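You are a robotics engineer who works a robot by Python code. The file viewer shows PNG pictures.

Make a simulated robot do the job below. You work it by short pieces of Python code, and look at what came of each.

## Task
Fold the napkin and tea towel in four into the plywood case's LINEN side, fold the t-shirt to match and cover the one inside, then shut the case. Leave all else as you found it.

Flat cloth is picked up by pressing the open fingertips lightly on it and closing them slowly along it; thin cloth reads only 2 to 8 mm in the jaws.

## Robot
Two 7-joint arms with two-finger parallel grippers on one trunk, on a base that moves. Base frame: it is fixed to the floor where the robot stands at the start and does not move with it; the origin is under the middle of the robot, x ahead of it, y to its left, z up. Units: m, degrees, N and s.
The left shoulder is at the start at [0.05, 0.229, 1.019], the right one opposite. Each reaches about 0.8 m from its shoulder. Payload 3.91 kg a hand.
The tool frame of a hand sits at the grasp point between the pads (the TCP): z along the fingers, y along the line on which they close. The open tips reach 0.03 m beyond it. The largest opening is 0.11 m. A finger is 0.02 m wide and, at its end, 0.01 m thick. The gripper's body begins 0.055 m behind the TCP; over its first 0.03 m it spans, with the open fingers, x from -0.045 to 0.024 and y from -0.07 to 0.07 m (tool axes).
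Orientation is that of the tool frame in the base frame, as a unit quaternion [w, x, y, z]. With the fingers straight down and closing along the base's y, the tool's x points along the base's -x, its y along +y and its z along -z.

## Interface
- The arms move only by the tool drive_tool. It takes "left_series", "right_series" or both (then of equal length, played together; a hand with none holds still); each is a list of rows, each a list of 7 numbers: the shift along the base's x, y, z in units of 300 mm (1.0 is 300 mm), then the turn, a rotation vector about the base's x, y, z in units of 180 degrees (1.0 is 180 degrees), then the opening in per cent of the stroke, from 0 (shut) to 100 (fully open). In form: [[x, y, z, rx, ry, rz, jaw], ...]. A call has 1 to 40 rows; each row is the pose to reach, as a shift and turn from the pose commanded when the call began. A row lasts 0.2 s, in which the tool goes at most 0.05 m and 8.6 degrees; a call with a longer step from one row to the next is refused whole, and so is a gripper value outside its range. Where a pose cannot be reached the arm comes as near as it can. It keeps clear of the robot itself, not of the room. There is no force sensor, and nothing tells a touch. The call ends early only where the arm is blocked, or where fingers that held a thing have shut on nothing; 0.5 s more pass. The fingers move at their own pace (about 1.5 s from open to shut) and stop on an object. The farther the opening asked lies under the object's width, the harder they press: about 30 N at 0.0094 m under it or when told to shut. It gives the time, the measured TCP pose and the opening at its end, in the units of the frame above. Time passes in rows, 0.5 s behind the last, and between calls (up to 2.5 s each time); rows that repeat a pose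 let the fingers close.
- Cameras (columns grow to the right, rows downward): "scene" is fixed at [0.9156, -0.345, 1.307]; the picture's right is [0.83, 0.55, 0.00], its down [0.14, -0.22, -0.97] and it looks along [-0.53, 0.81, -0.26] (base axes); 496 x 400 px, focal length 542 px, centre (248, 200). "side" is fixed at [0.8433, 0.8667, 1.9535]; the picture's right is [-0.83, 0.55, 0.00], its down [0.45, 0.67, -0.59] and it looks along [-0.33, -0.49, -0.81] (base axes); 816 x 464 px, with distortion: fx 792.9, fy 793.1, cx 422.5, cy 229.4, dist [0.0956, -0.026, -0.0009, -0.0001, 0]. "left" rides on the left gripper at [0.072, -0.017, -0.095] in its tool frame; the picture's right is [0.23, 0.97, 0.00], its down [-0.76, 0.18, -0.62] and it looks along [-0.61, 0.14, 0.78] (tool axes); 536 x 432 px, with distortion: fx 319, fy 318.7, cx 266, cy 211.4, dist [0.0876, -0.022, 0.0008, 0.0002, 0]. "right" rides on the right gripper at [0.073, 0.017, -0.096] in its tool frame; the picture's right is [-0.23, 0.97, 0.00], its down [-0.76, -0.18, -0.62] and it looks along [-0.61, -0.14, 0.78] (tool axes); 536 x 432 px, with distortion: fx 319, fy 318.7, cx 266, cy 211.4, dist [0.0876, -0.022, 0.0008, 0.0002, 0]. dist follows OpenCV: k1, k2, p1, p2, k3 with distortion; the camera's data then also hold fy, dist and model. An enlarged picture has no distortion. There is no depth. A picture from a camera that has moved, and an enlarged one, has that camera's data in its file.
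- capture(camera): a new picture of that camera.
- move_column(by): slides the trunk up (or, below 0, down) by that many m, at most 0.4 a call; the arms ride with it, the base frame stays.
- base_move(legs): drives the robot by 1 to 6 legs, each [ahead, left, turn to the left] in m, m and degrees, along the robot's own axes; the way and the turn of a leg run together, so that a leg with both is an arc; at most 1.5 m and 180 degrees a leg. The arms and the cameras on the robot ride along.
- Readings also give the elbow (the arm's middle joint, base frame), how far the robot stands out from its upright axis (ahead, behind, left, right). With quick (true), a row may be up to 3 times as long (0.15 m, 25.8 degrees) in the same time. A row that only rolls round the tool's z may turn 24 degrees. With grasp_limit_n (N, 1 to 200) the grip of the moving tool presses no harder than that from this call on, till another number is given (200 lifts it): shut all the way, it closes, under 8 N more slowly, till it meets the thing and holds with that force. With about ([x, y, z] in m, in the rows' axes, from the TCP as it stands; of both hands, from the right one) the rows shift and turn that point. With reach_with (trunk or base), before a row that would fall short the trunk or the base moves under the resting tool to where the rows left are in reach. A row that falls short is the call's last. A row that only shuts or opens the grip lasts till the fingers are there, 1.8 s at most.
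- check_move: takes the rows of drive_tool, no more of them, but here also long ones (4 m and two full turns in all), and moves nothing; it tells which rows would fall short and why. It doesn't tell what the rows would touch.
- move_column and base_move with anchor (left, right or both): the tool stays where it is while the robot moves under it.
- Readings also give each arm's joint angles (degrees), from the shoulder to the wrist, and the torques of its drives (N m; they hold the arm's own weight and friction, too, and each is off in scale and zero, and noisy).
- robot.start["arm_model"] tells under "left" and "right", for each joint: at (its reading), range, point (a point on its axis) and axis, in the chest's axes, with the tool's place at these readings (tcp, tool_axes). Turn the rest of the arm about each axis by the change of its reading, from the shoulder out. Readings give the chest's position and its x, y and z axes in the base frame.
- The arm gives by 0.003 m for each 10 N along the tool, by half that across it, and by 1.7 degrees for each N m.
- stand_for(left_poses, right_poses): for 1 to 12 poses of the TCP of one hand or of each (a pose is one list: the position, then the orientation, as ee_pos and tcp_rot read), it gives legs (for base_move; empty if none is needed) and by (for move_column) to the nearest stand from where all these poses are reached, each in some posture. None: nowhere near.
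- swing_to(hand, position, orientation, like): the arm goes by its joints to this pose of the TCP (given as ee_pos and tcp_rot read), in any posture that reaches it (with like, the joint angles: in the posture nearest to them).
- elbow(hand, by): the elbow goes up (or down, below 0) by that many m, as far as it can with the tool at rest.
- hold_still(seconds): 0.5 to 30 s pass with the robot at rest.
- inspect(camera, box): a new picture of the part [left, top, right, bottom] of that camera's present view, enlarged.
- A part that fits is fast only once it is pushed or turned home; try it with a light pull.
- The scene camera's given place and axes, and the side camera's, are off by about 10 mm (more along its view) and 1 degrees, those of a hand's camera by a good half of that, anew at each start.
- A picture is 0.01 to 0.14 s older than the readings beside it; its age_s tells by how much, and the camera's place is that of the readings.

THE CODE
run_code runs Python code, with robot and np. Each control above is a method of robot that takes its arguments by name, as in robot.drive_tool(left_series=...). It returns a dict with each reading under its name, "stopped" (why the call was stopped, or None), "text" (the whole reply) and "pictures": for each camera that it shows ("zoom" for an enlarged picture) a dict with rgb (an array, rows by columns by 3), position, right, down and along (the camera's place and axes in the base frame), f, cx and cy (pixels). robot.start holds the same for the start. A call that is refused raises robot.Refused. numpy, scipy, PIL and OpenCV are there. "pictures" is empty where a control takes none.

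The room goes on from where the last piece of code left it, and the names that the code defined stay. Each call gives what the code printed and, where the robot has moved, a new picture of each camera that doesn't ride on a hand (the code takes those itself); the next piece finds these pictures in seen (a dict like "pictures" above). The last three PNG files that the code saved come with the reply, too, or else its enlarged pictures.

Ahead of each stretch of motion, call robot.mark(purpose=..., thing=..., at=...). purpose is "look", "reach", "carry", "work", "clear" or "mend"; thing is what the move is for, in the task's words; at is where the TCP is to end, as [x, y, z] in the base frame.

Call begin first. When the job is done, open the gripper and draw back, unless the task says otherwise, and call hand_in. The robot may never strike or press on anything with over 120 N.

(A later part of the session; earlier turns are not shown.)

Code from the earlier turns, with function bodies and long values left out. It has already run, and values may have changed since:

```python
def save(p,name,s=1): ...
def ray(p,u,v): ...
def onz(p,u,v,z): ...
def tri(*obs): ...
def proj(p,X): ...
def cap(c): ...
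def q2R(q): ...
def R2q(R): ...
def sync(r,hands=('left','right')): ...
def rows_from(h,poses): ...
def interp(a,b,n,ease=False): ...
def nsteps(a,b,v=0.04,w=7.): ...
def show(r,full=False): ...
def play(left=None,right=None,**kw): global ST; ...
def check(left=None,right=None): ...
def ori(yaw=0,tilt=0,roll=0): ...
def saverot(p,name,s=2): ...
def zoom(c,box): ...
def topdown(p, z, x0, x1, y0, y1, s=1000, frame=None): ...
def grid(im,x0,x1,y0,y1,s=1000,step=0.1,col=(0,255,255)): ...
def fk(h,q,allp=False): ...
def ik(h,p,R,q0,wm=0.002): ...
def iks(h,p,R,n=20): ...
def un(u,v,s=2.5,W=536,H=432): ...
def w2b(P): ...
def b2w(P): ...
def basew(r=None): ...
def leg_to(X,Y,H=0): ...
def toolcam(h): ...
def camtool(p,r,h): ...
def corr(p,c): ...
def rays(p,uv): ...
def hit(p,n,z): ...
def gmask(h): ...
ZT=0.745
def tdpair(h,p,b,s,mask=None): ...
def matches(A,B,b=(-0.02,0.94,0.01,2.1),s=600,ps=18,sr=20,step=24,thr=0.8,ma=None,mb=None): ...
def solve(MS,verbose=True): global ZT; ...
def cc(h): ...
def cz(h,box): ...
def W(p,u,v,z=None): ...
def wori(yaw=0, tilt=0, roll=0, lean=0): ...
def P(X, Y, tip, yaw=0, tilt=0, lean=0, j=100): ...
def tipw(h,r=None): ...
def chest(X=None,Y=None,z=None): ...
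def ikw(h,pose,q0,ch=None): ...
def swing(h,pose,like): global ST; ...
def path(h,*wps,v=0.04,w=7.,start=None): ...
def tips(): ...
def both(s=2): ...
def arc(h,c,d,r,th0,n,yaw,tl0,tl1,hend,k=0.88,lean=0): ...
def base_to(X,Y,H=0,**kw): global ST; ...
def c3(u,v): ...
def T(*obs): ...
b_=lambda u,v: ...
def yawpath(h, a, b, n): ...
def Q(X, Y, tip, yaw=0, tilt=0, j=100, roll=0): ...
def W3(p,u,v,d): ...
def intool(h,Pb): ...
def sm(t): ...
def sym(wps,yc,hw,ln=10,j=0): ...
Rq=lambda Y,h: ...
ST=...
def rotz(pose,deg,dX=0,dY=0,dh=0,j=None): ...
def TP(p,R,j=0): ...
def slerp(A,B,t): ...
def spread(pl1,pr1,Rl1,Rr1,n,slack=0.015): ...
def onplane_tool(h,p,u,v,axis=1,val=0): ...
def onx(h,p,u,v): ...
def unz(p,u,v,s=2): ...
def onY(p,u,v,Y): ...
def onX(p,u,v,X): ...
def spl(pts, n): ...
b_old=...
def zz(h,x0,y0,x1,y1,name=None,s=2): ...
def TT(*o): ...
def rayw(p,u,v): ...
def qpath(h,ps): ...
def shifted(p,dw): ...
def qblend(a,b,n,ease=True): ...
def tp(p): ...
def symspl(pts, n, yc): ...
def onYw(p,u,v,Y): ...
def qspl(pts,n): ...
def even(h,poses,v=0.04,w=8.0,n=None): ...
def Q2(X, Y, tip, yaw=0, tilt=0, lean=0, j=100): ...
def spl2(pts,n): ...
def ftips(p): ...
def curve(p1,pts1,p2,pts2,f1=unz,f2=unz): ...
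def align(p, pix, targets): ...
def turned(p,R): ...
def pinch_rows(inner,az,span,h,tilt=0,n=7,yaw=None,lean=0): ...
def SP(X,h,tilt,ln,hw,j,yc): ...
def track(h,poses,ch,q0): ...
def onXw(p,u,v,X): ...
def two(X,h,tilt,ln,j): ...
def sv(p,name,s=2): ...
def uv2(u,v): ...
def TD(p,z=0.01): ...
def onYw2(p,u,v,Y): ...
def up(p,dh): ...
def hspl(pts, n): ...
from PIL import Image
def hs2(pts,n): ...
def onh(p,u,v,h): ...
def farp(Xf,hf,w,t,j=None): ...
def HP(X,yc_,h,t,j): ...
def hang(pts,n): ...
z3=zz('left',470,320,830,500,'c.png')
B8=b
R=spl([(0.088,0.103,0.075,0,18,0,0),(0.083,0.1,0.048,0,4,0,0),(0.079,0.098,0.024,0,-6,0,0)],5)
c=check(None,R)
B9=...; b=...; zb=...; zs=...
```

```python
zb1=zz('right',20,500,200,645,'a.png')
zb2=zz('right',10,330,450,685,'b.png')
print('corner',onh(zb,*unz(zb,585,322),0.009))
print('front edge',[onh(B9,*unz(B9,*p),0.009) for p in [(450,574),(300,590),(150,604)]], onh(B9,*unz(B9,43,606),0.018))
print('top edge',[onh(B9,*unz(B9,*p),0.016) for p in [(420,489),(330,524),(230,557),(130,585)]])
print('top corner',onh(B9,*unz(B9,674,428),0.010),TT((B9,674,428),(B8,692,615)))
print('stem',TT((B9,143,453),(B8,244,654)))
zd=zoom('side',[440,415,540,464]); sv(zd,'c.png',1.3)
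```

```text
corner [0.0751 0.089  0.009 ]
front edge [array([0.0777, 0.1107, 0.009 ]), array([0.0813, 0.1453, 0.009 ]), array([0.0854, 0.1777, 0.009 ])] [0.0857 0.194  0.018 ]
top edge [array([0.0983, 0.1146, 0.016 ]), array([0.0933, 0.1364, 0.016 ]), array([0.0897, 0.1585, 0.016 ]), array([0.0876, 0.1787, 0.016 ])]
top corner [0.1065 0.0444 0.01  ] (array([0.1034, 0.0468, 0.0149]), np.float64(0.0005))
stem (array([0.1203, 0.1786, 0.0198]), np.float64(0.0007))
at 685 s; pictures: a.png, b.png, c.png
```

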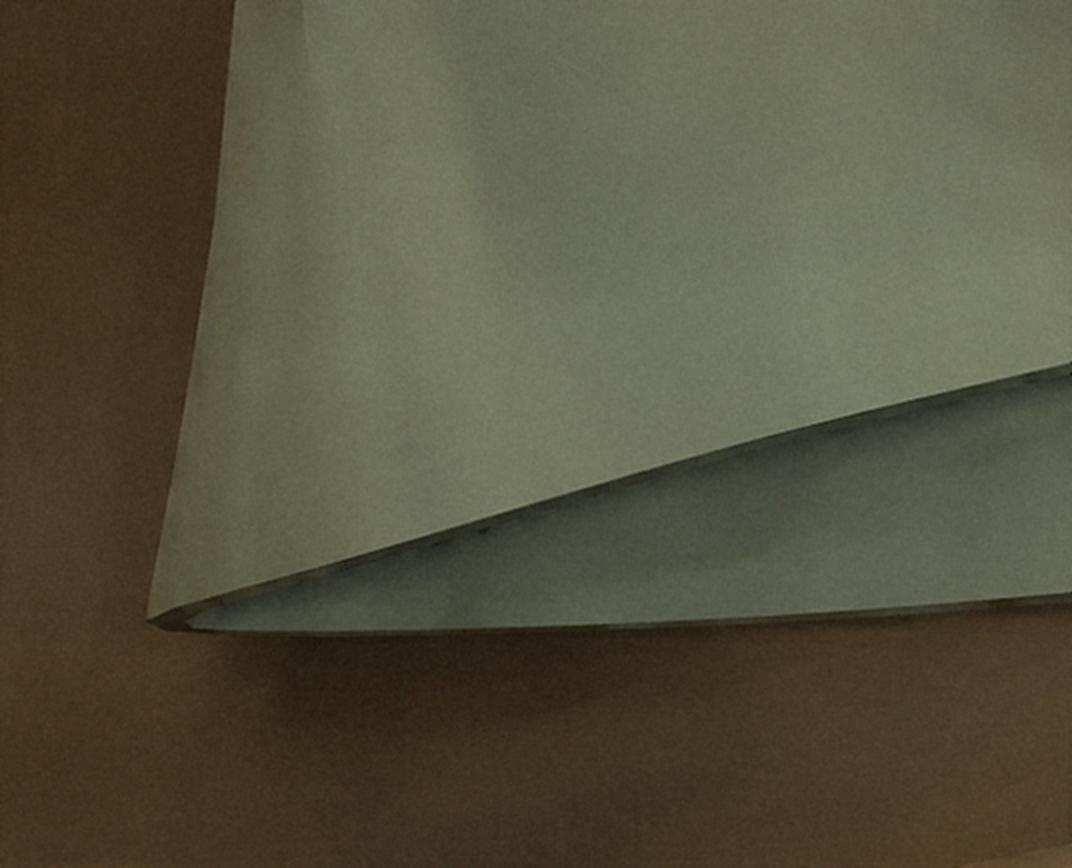

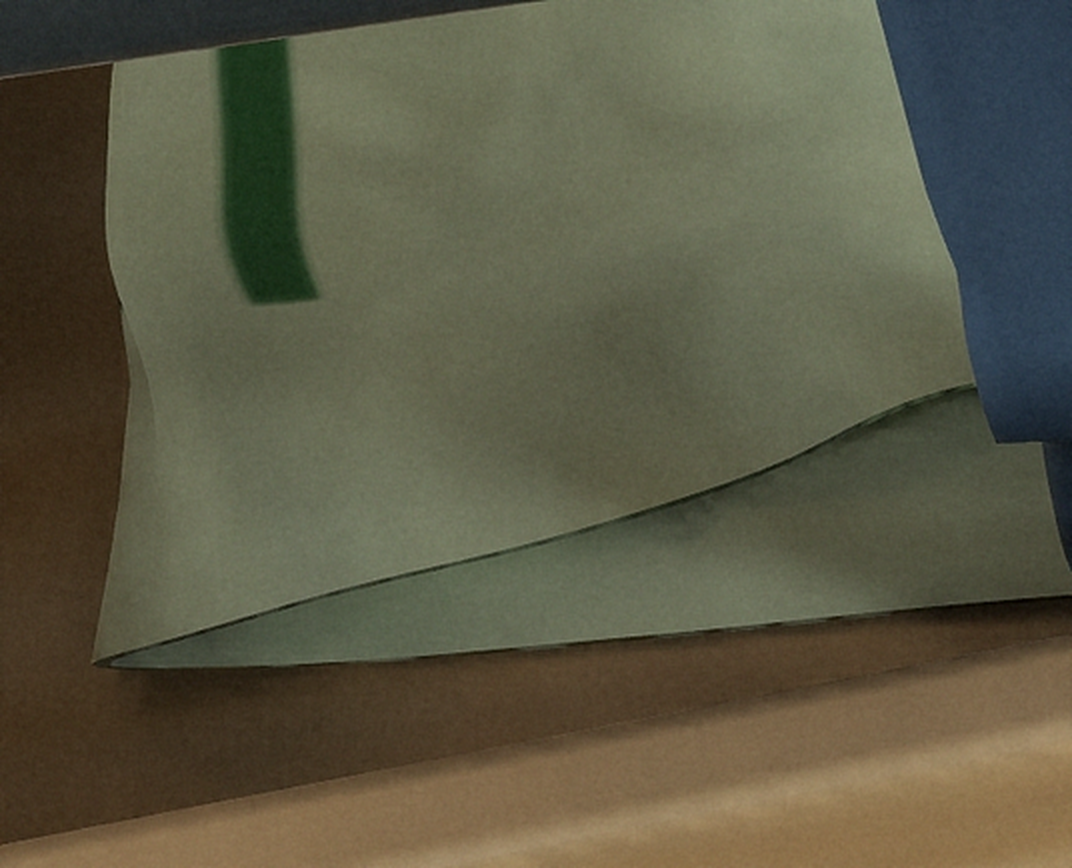

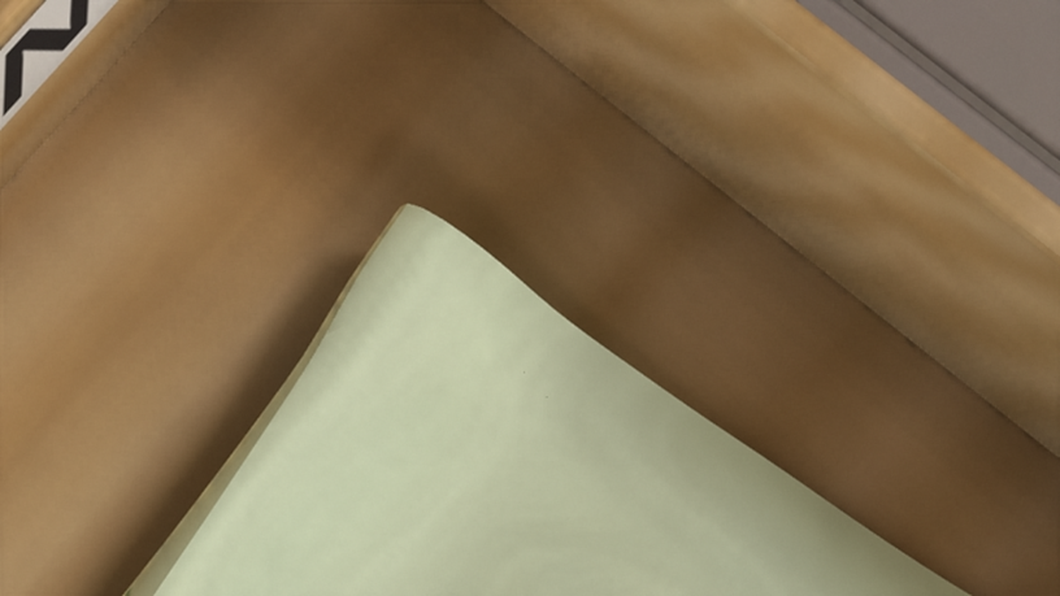

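```python
for nm,p,h in [('stray',(346,264),0.009),('top corner',(80,303),0.013),('ridge a',(285,365),0.02),('ridge b',(430,395),0.02),('upper lip',(920,352),0.018),('lower lip',(912,405),0.013),('stem',(817,365),0.02),('right edge kink',(75,398),0.012),('right edge kink2',(72,490),0.012)]:
    print(nm,onh(zs,*uv2(*p),h+0.021)+[-0.013,0.012,-0.021])
print('notch',[onh(zb2,*unz(zb2,118,302),h) for h in (0.012,0.016,0.02)])
print('far R corner (side cam)',[onh(zd,(408+0.5)/1.3-0.5,(204+0.5)/1.3-0.5,h) for h in (0.015,0.03)])
im=topdown(B8,ZT+0.016,0.04,0.36,0.02,0.24,2500,frame=w2b); im2=topdown(B9,ZT+0.016,0.04,0.36,0.02,0.24,2500,frame=w2b); im3=topdown(b_old,ZT+0.016,0.04,0.36,0.02,0.24,2500,frame=w2b)
Image.fromarray(np.hstack([im,im2,im3])).save('c.png')
```

```text
stray [0.0752 0.0873 0.009 ]
top corner [0.1168 0.0439 0.013 ]
ridge a [0.1459 0.0868 0.02  ]
ridge b [0.15   0.1135 0.02  ]
upper lip [0.1    0.1954 0.018 ]
lower lip [0.1121 0.1952 0.013 ]
stem [0.1157 0.1783 0.02  ]
right edge kink [0.1547 0.0504 0.012 ]
right edge kink2 [0.191 0.057 0.012]
notch [array([0.1299, 0.2027, 0.012 ]), array([0.1268, 0.2   , 0.016 ]), array([0.1237, 0.1972, 0.02  ])]
far R corner (side cam) [array([0.3057, 0.0559, 0.015 ]), array([0.3025, 0.0612, 0.03  ])]
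at 685 s; pictures: c.png
```

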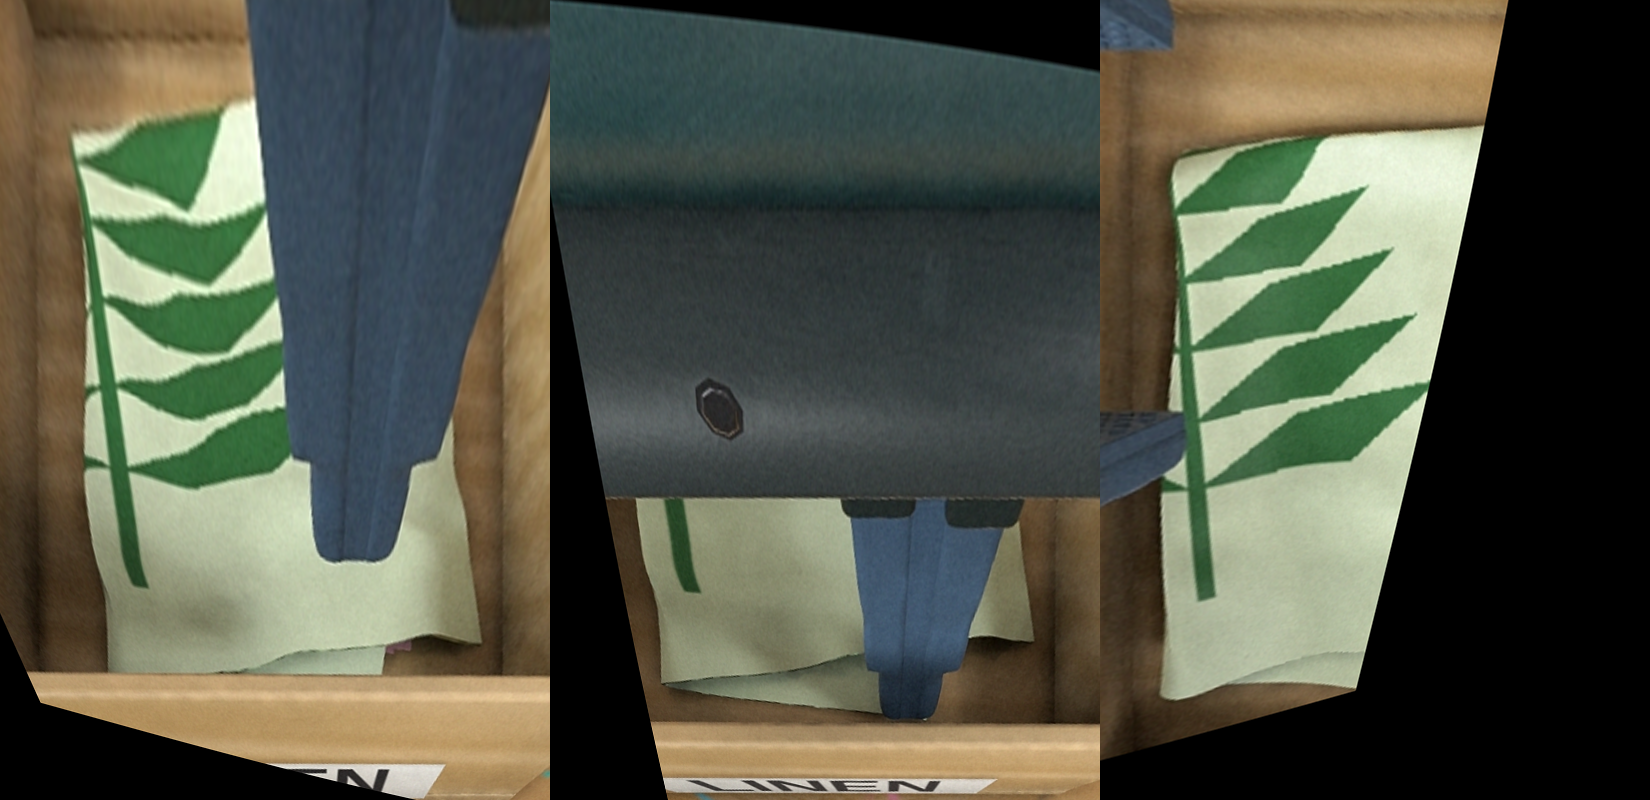

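```python
R=[P(0.077,0.098,0.015,0,-6,0,0),P(0.0765,0.098,0.0105,0,-6,0,0),P(0.0765,0.098,0.0085,0,-6,0,0)]
r=play(None,R); tips()
b=cc('right'); saverot(b,'a.png',2)
zs=zoom('scene',[312,270,395,337]); sv(zs,'c.png')
```

```text
t 685.5 stopped None base [0.6678, 1.1947, -74.4] chest z 1.2017
  left [0.8231, 0.7649, 0.9763] err [0.0003 0.0002 0.    ] rerr 0.2 w 0.0218 q [73.5, 28.3, -78.7, 106.4, 68.4, -82.3, -15.5]
  right [0.4823, 0.7387, 0.7908] err [-0.0002 -0.0001  0.0013] rerr 0.1 w 0.0 q [47.0, 57.5, -75.3, 99.0, 68.1, -76.5, 41.9]
tips L [0.15   0.4272 0.1965] R [0.0766 0.0978 0.0098] torq [11.26, -0.31, 4.72, 0.88, -0.26, 0.21, 0.0] [5.52, 5.25, 7.05, 1.77, -0.12, 0.43, 0.07]
at 686 s; pictures: scene, side, a.png, c.png
```

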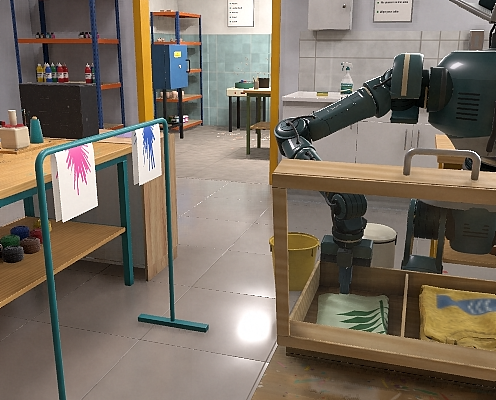

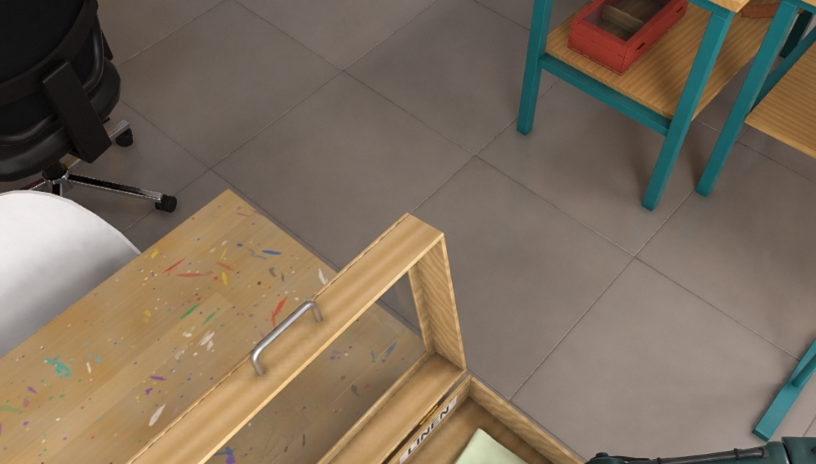

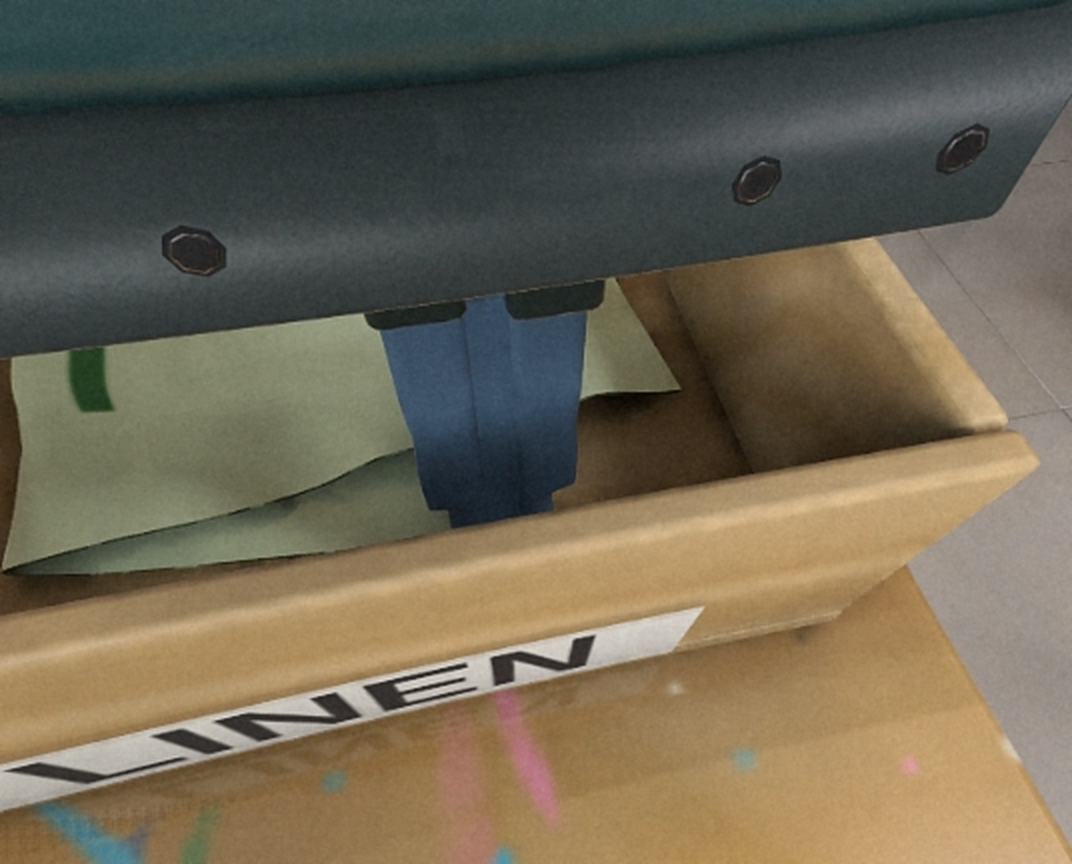

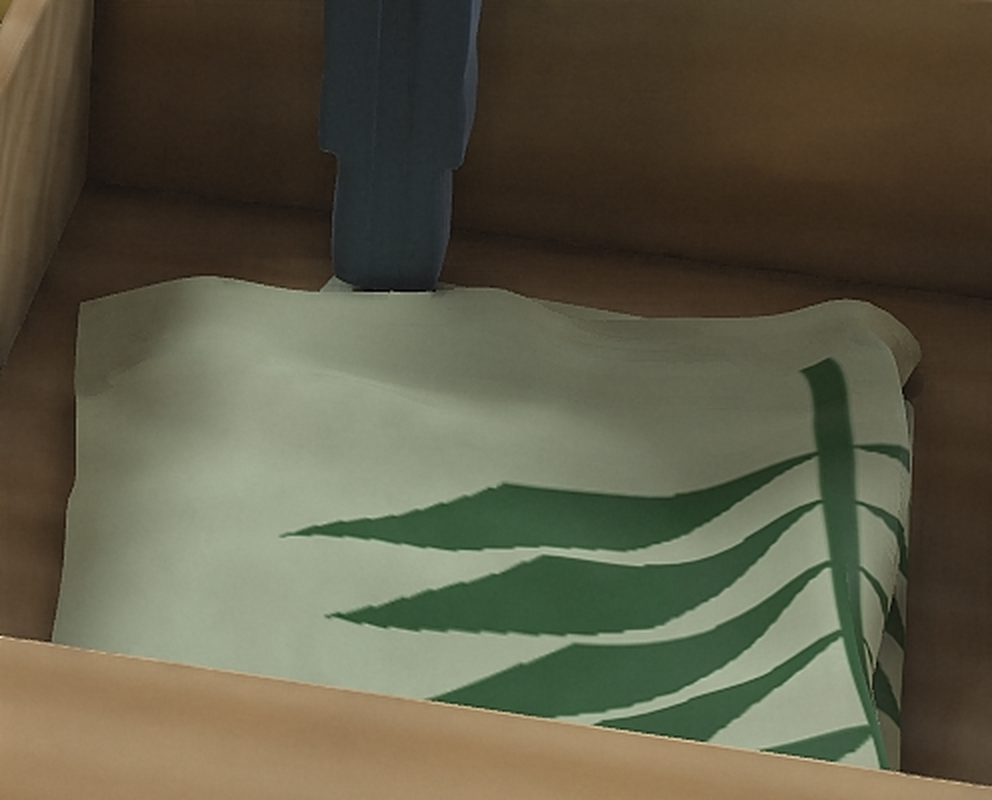

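```python
R=[P(0.0765+0.010*f,0.098-0.015*f,0.0088,0,-6,0,0) for f in (0.25,0.5,0.75,1)]
r=play(None,R); tips()
b=cc('right'); saverot(b,'a.png',2)
zs=zoom('scene',[312,270,395,337]); sv(zs,'c.png')
```

```text
t 686.6 stopped None base [0.6678, 1.1947, -74.4] chest z 1.2016
  left [0.8233, 0.7649, 0.9763] err [0.0005 0.0002 0.    ] rerr 0.2 w 0.0218 q [73.5, 28.3, -78.7, 106.4, 68.4, -82.3, -15.5]
  right [0.4715, 0.7263, 0.7908] err [0.0009 0.001  0.001 ] rerr 0.3 w 0.0 q [47.3, 57.8, -74.6, 96.2, 69.5, -76.2, 38.5]
tips L [0.15   0.4274 0.1965] R [0.0856 0.0842 0.0098] torq [11.87, -0.53, 4.64, 0.98, -0.24, 0.19, 0.01] [6.59, 5.59, 7.25, 0.42, -0.39, -0.17, 0.04]
at 687 s; pictures: scene, side, a.png, c.png
```

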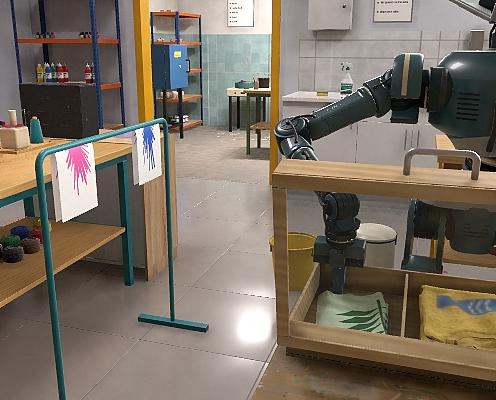

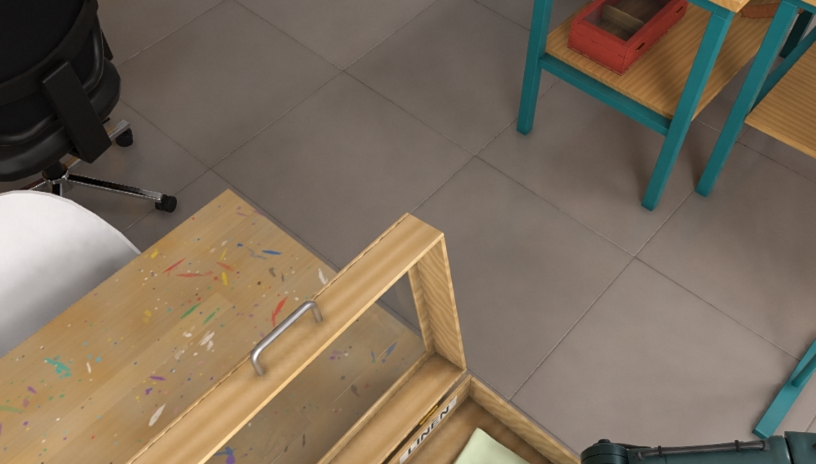

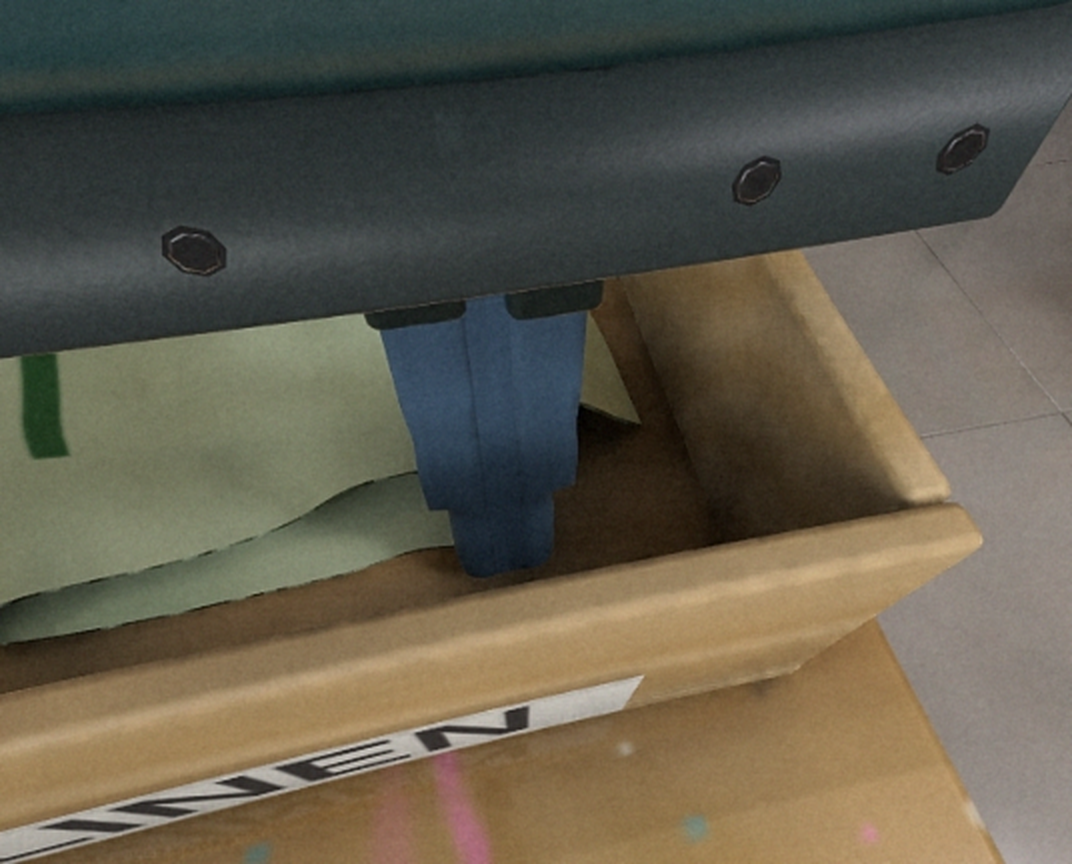

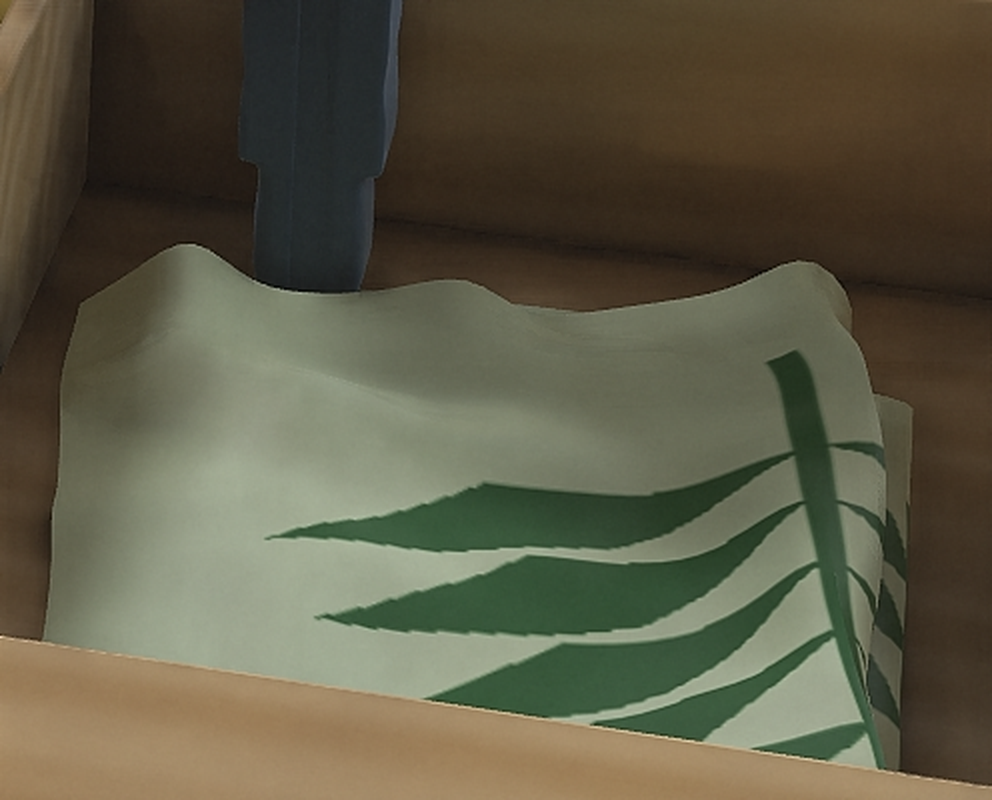

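```python
R=[P(0.0865+0.013*f,0.083-0.004*f,0.0088,0,-6,0,0) for f in (0.33,0.66,1)]
R2=spl([(0.0995,0.079,0.0088,0,-6,0,0),(0.0985,0.079,0.018,0,-5,0,0),(0.09,0.083,0.045,0,0,0,0),(0.09,0.10,0.085,0,6,0,0)],5)
r=play(None,R+R2); tips()
b=cc('right'); saverot(b,'a.png',2); B10=b
zb=zz('right',120,420,760,800,'b.png')
zs=zoom('scene',[312,270,395,337]); sv(zs,'c.png')
```

```text
t 688.7 stopped None base [0.6678, 1.1947, -74.4] chest z 1.2015
  left [0.8231, 0.7646, 0.9762] err [ 0.0003 -0.0001 -0.0001] rerr 0.2 w 0.0218 q [73.5, 28.3, -78.7, 106.4, 68.4, -82.3, -15.6]
  right [0.486, 0.7327, 0.8661] err [-0.0003  0.0003  0.0001] rerr 0.2 w 0.0 q [49.0, 66.2, -70.4, 115.0, 63.1, -76.2, 49.2]
tips L [0.1502 0.4271 0.1964] R [0.0897 0.0998 0.0851] torq [11.82, -0.41, 4.78, 0.99, -0.21, 0.16, 0.02] [5.57, 5.78, 8.81, 2.21, -0.17, 0.2, 0.08]
at 689 s; pictures: scene, side, a.png, b.png, c.png
```

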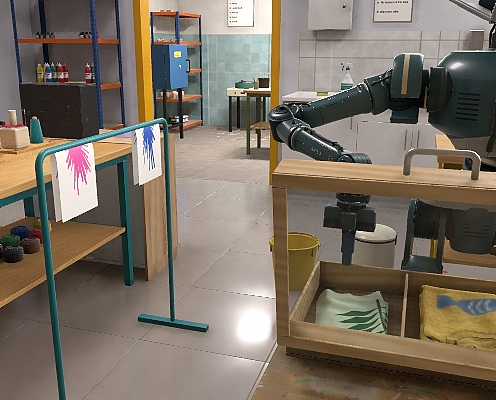

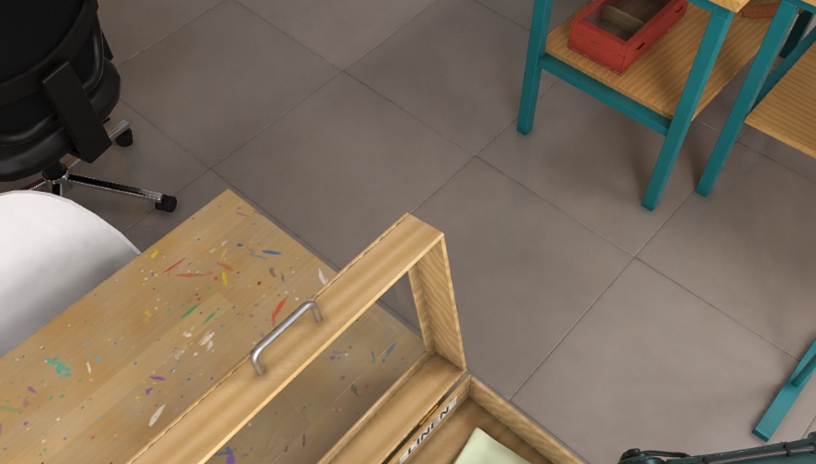

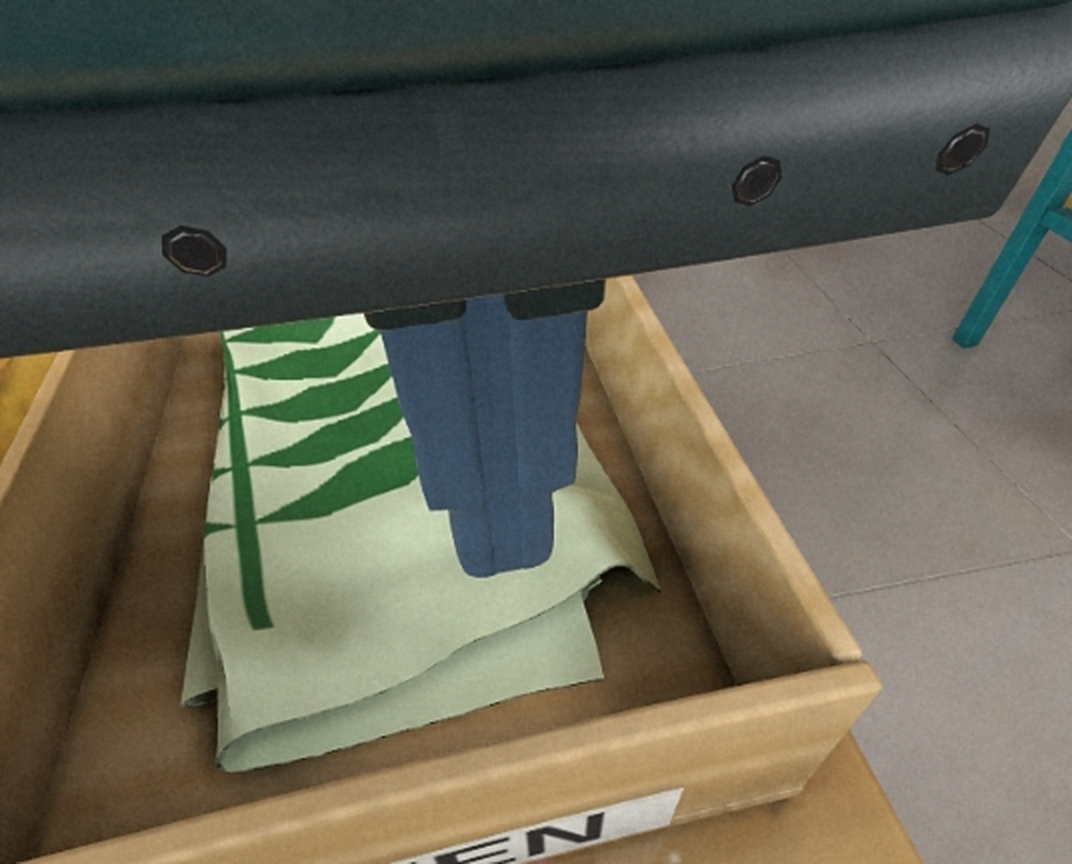

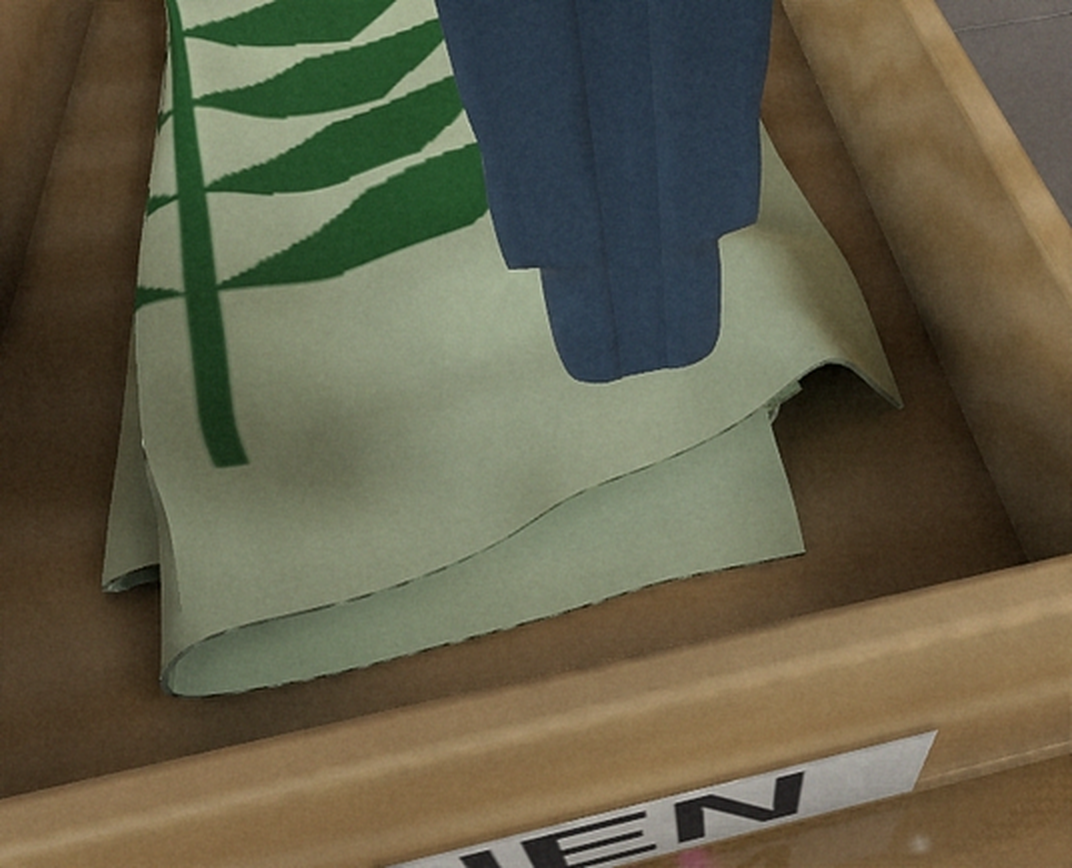

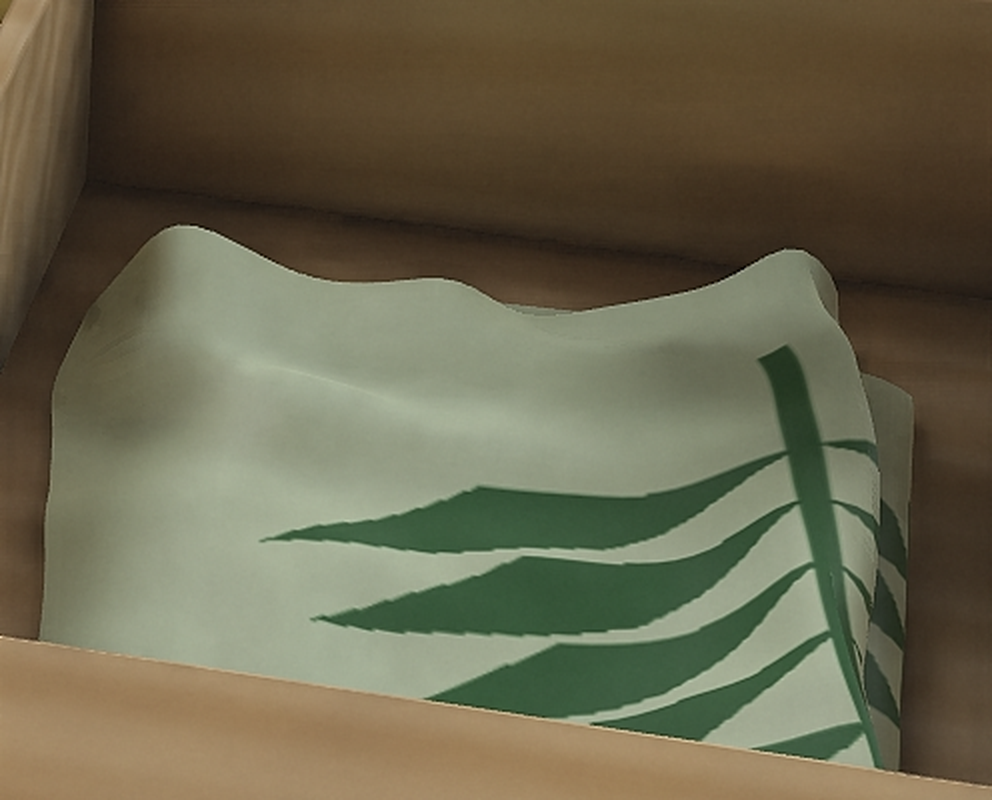

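```python
zc=zz('right',545,535,675,640,'a.png')
print('L3',onh(zb,*unz(zb,804,552),0.009),'L4',onh(zb,*unz(zb,903,407),0.010))
print('L1/2',[onh(zb,*unz(zb,*p),h) for p in [(801,386),(777,417)] for h in (0.014,0.02)])
print('fold front upper',onh(zb,*unz(zb,163,680),0.018),'lower',onh(zb,*unz(zb,103,588),0.013))
print('arch',[onh(zb,*unz(zb,830,361),h) for h in (0.02,0.025,0.03)])
c0,d0=rayw(zs,*uv2(185,226)); print('arch scene',[onXw(zs,*uv2(185,226),X+0.013)+[-0.013,0.012,-0.021] for X in (0.10,0.11,0.12)])
print('loop scene',[onXw(zs,*uv2(793,250),X+0.013)+[-0.013,0.012,-0.021] for X in (0.085,0.095)])
```

```text
L3 [0.0853 0.0738 0.009 ] L4 [0.1091 0.0465 0.01  ]
L1/2 [array([0.116 , 0.0657, 0.014 ]), array([0.1124, 0.067 , 0.02  ]), array([0.1104, 0.0722, 0.014 ]), array([0.1069, 0.0733, 0.02  ])]
fold front upper [0.0842 0.1822 0.018 ] lower [0.1051 0.1968 0.013 ]
arch [array([0.1165, 0.0599, 0.02  ]), array([0.1134, 0.0612, 0.025 ]), array([0.1102, 0.0625, 0.03  ])]
arch scene [array([0.1   , 0.0602, 0.0237]), array([0.11  , 0.0618, 0.0282]), array([0.12  , 0.0635, 0.0328])]
loop scene [array([0.085 , 0.1707, 0.0282]), array([0.095 , 0.1714, 0.0326])]
at 689 s; pictures: a.png
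```

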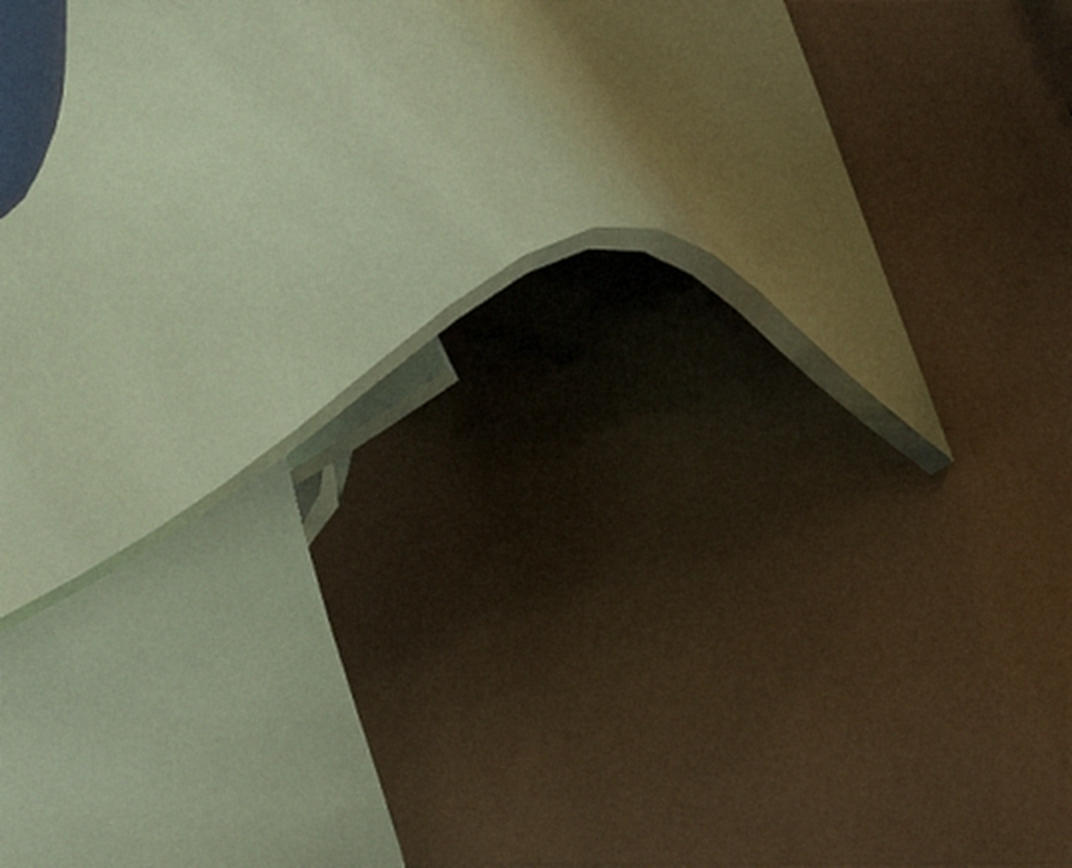

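```python
zs=zoom('scene',[390,130,496,215]); sv(zs,'a.png')
zd=zoom('side',[215,270,375,390]); sv(zd,'b.png',1.3)
zd2=zoom('side',[360,195,520,440]); sv(zd2,'c.png',1.3)
print(zs['rgb'].shape,zd['rgb'].shape,zd2['rgb'].shape)
print(ST['chest position'],ST['trunk travel left (down, up)'],ST['stands out'],b2w(np.array(ST['right_elbow'])))
```

```text
(400, 496, 3) (459, 816, 3) (459, 816, 3)
[0.6696, 1.1915, 1.2015] [-0.422, 0.081] [0.5, 0.3, 0.42, 0.57] [-0.1439 -0.1071  1.1127]
at 689 s; pictures: a.png, b.png, c.png
```

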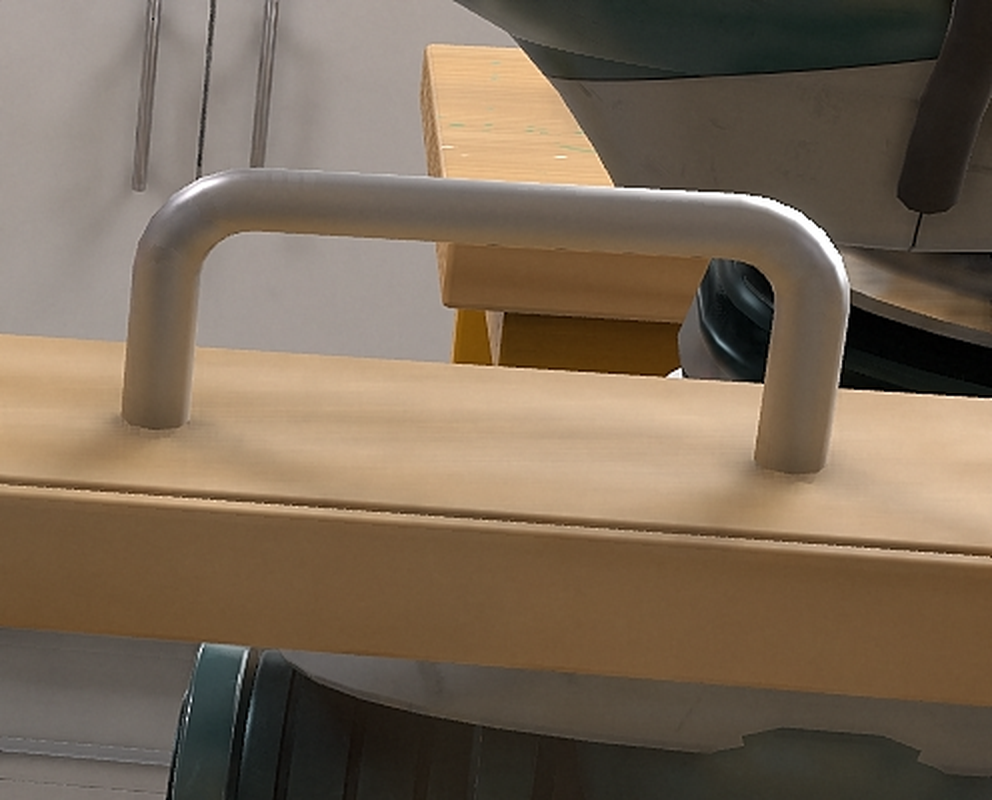

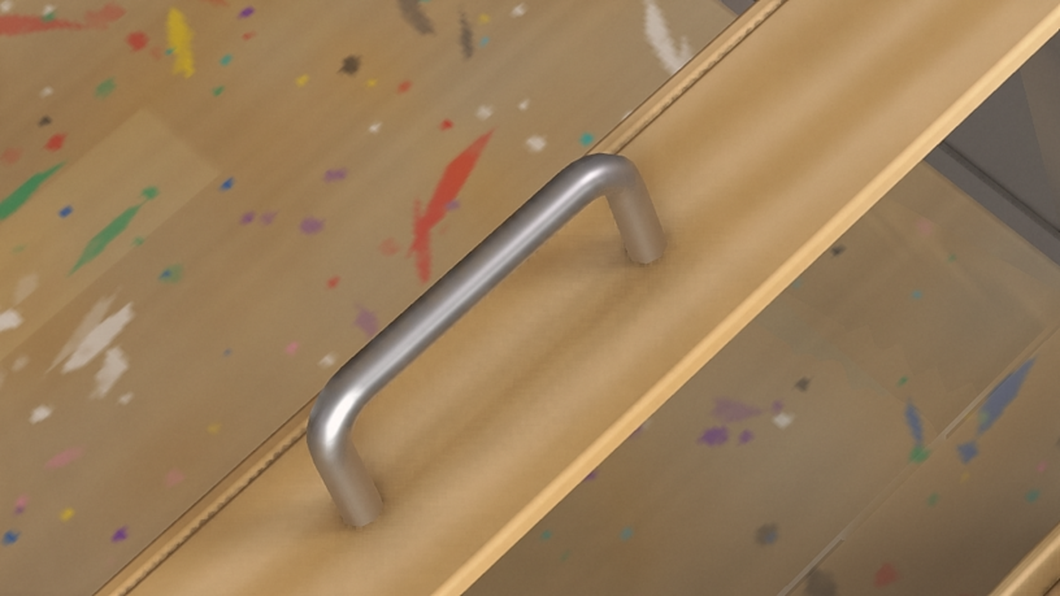

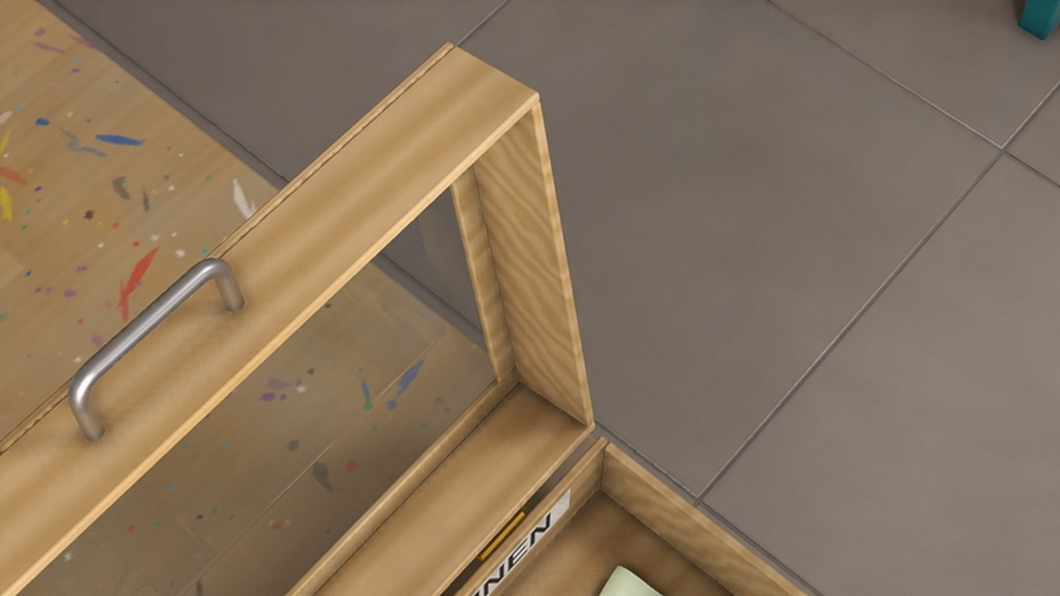

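```python
f13=lambda u,v:((u+0.5)/1.3-0.5,(v+0.5)/1.3-0.5)
print('post R foot',T((zs,*uv2(156,418)),(zd,*f13(646,246))))
print('post L foot',T((zs,*uv2(790,462)),(zd,*f13(362,508))))
print('bar R corner',T((zs,*uv2(168,198)),(zd,*f13(612,160))))
print('bar L corner',T((zs,*uv2(815,228)),(zd,*f13(322,412))))
print('hinge side',[onh(zd2,*f13(*p),0.066) for p in [(483,558),(522,513)]],'case corner',onh(zd2,*f13(602,438),0.065))
print('bar via side on Y',[onYw(zd,*f13(*p),Y) if 0 else None for p,Y in [((612,160),0.215)]])
def onY_(p,u,v,Y):
    c,d=rayw(p,u,v); return np.round(c+d*(Y-c[1])/d[1],4)
print('lid corners',[onY_(zd2,*f13(*p),0.027) for p in [(592,424),(538,95),(449,43)]])
```

```text
post R foot (array([0.4492, 0.2092, 0.3897]), np.float64(0.0002))
post L foot (array([0.4492, 0.2989, 0.3893]), np.float64(0.0005))
bar R corner (array([0.4544, 0.2093, 0.4242]), np.float64(0.0005))
bar L corner (array([0.4554, 0.2977, 0.4253]), np.float64(0.001))
hinge side [array([0.3641, 0.126 , 0.066 ]), array([0.3653, 0.0877, 0.066 ])] case corner [0.3604 0.0147 0.065 ]
bar via side on Y [None]
lid corners [array([0.3607, 0.027 , 0.1032]), array([0.413 , 0.027 , 0.4043]), array([0.4739, 0.027 , 0.3954])]
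at 689 s; pictures: none, as the robot has not moved
```

```python
HG=np.array([0.3665,0.0665]); BAR0=np.array([0.457,0.417]); YB=0.261
def barp(dth):  # lid closed by dth degrees from open
    v=BAR0-HG; a_=np.radians(dth); return HG+np.array([v[0]*np.cos(a_)-v[1]*np.sin(a_),v[0]*np.sin(a_)+v[1]*np.cos(a_)])
def GP(dth,tilt,lean,j,depth=0.022):
    bx,bh=barp(dth); Rr_=wori(90,tilt,0,lean); pos=w2b([bx,YB,ZT+bh])+Rr_.apply([0,0,depth-0.03]); return [pos,Rr_,j]
print(barp(100))
for t0,t1,l0,l1 in [(62,50,0,25),(65,45,10,10),(65,55,20,20),(60,40,10,10)]:
    poses=[P(0.17,0.2,0.3,55,35,0,20),GP(0,t0,l0,36,-0.05),GP(0,t0,l0,36)]+[GP(d,t0+(t1-t0)*d/100,l0+(l1-l0)*d/100,0) for d in range(10,101,10)]
    print(t0,t1,l0,l1); c=check(None,poses)
```

```text
[0.0056 0.0948]
62 50 0 25
right hand would fall short: row 9, 10, 11, 12, 13 (row 9: joint 4 at its end (1 is at the shoulder); short by 0.019 m and 1.0 degrees; another posture of the arm reaches the last pose; with reach_with the robot looks for a place from which the rows are in reach)
65 45 10 10
right hand would fall short: row 9, 10, 11, 12, 13 (row 9: joint 4 at its end (1 is at the shoulder); short by 0.014 m and 0.0 degrees; another posture of the arm reaches the last pose; with reach_with the robot looks for a place from which the rows are in reach)
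65 55 20 20
right hand would fall short: row 9, 10, 11, 12, 13 (row 9: joint 4 at its end (1 is at the shoulder); short by 0.026 m and 0.0 degrees; another posture of the arm reaches the last pose; with reach_with the robot looks for a place from which the rows are in reach)
60 40 10 10
right hand would fall short: row 10, 11, 12, 13 (row 10: joint 4 at its end (1 is at the shoulder); short by 0.06 m and 2.0 degrees; another posture of the arm reaches the last pose; with reach_with the robot looks for a place from which the rows are in reach)
at 689 s; pictures: scene, side
```

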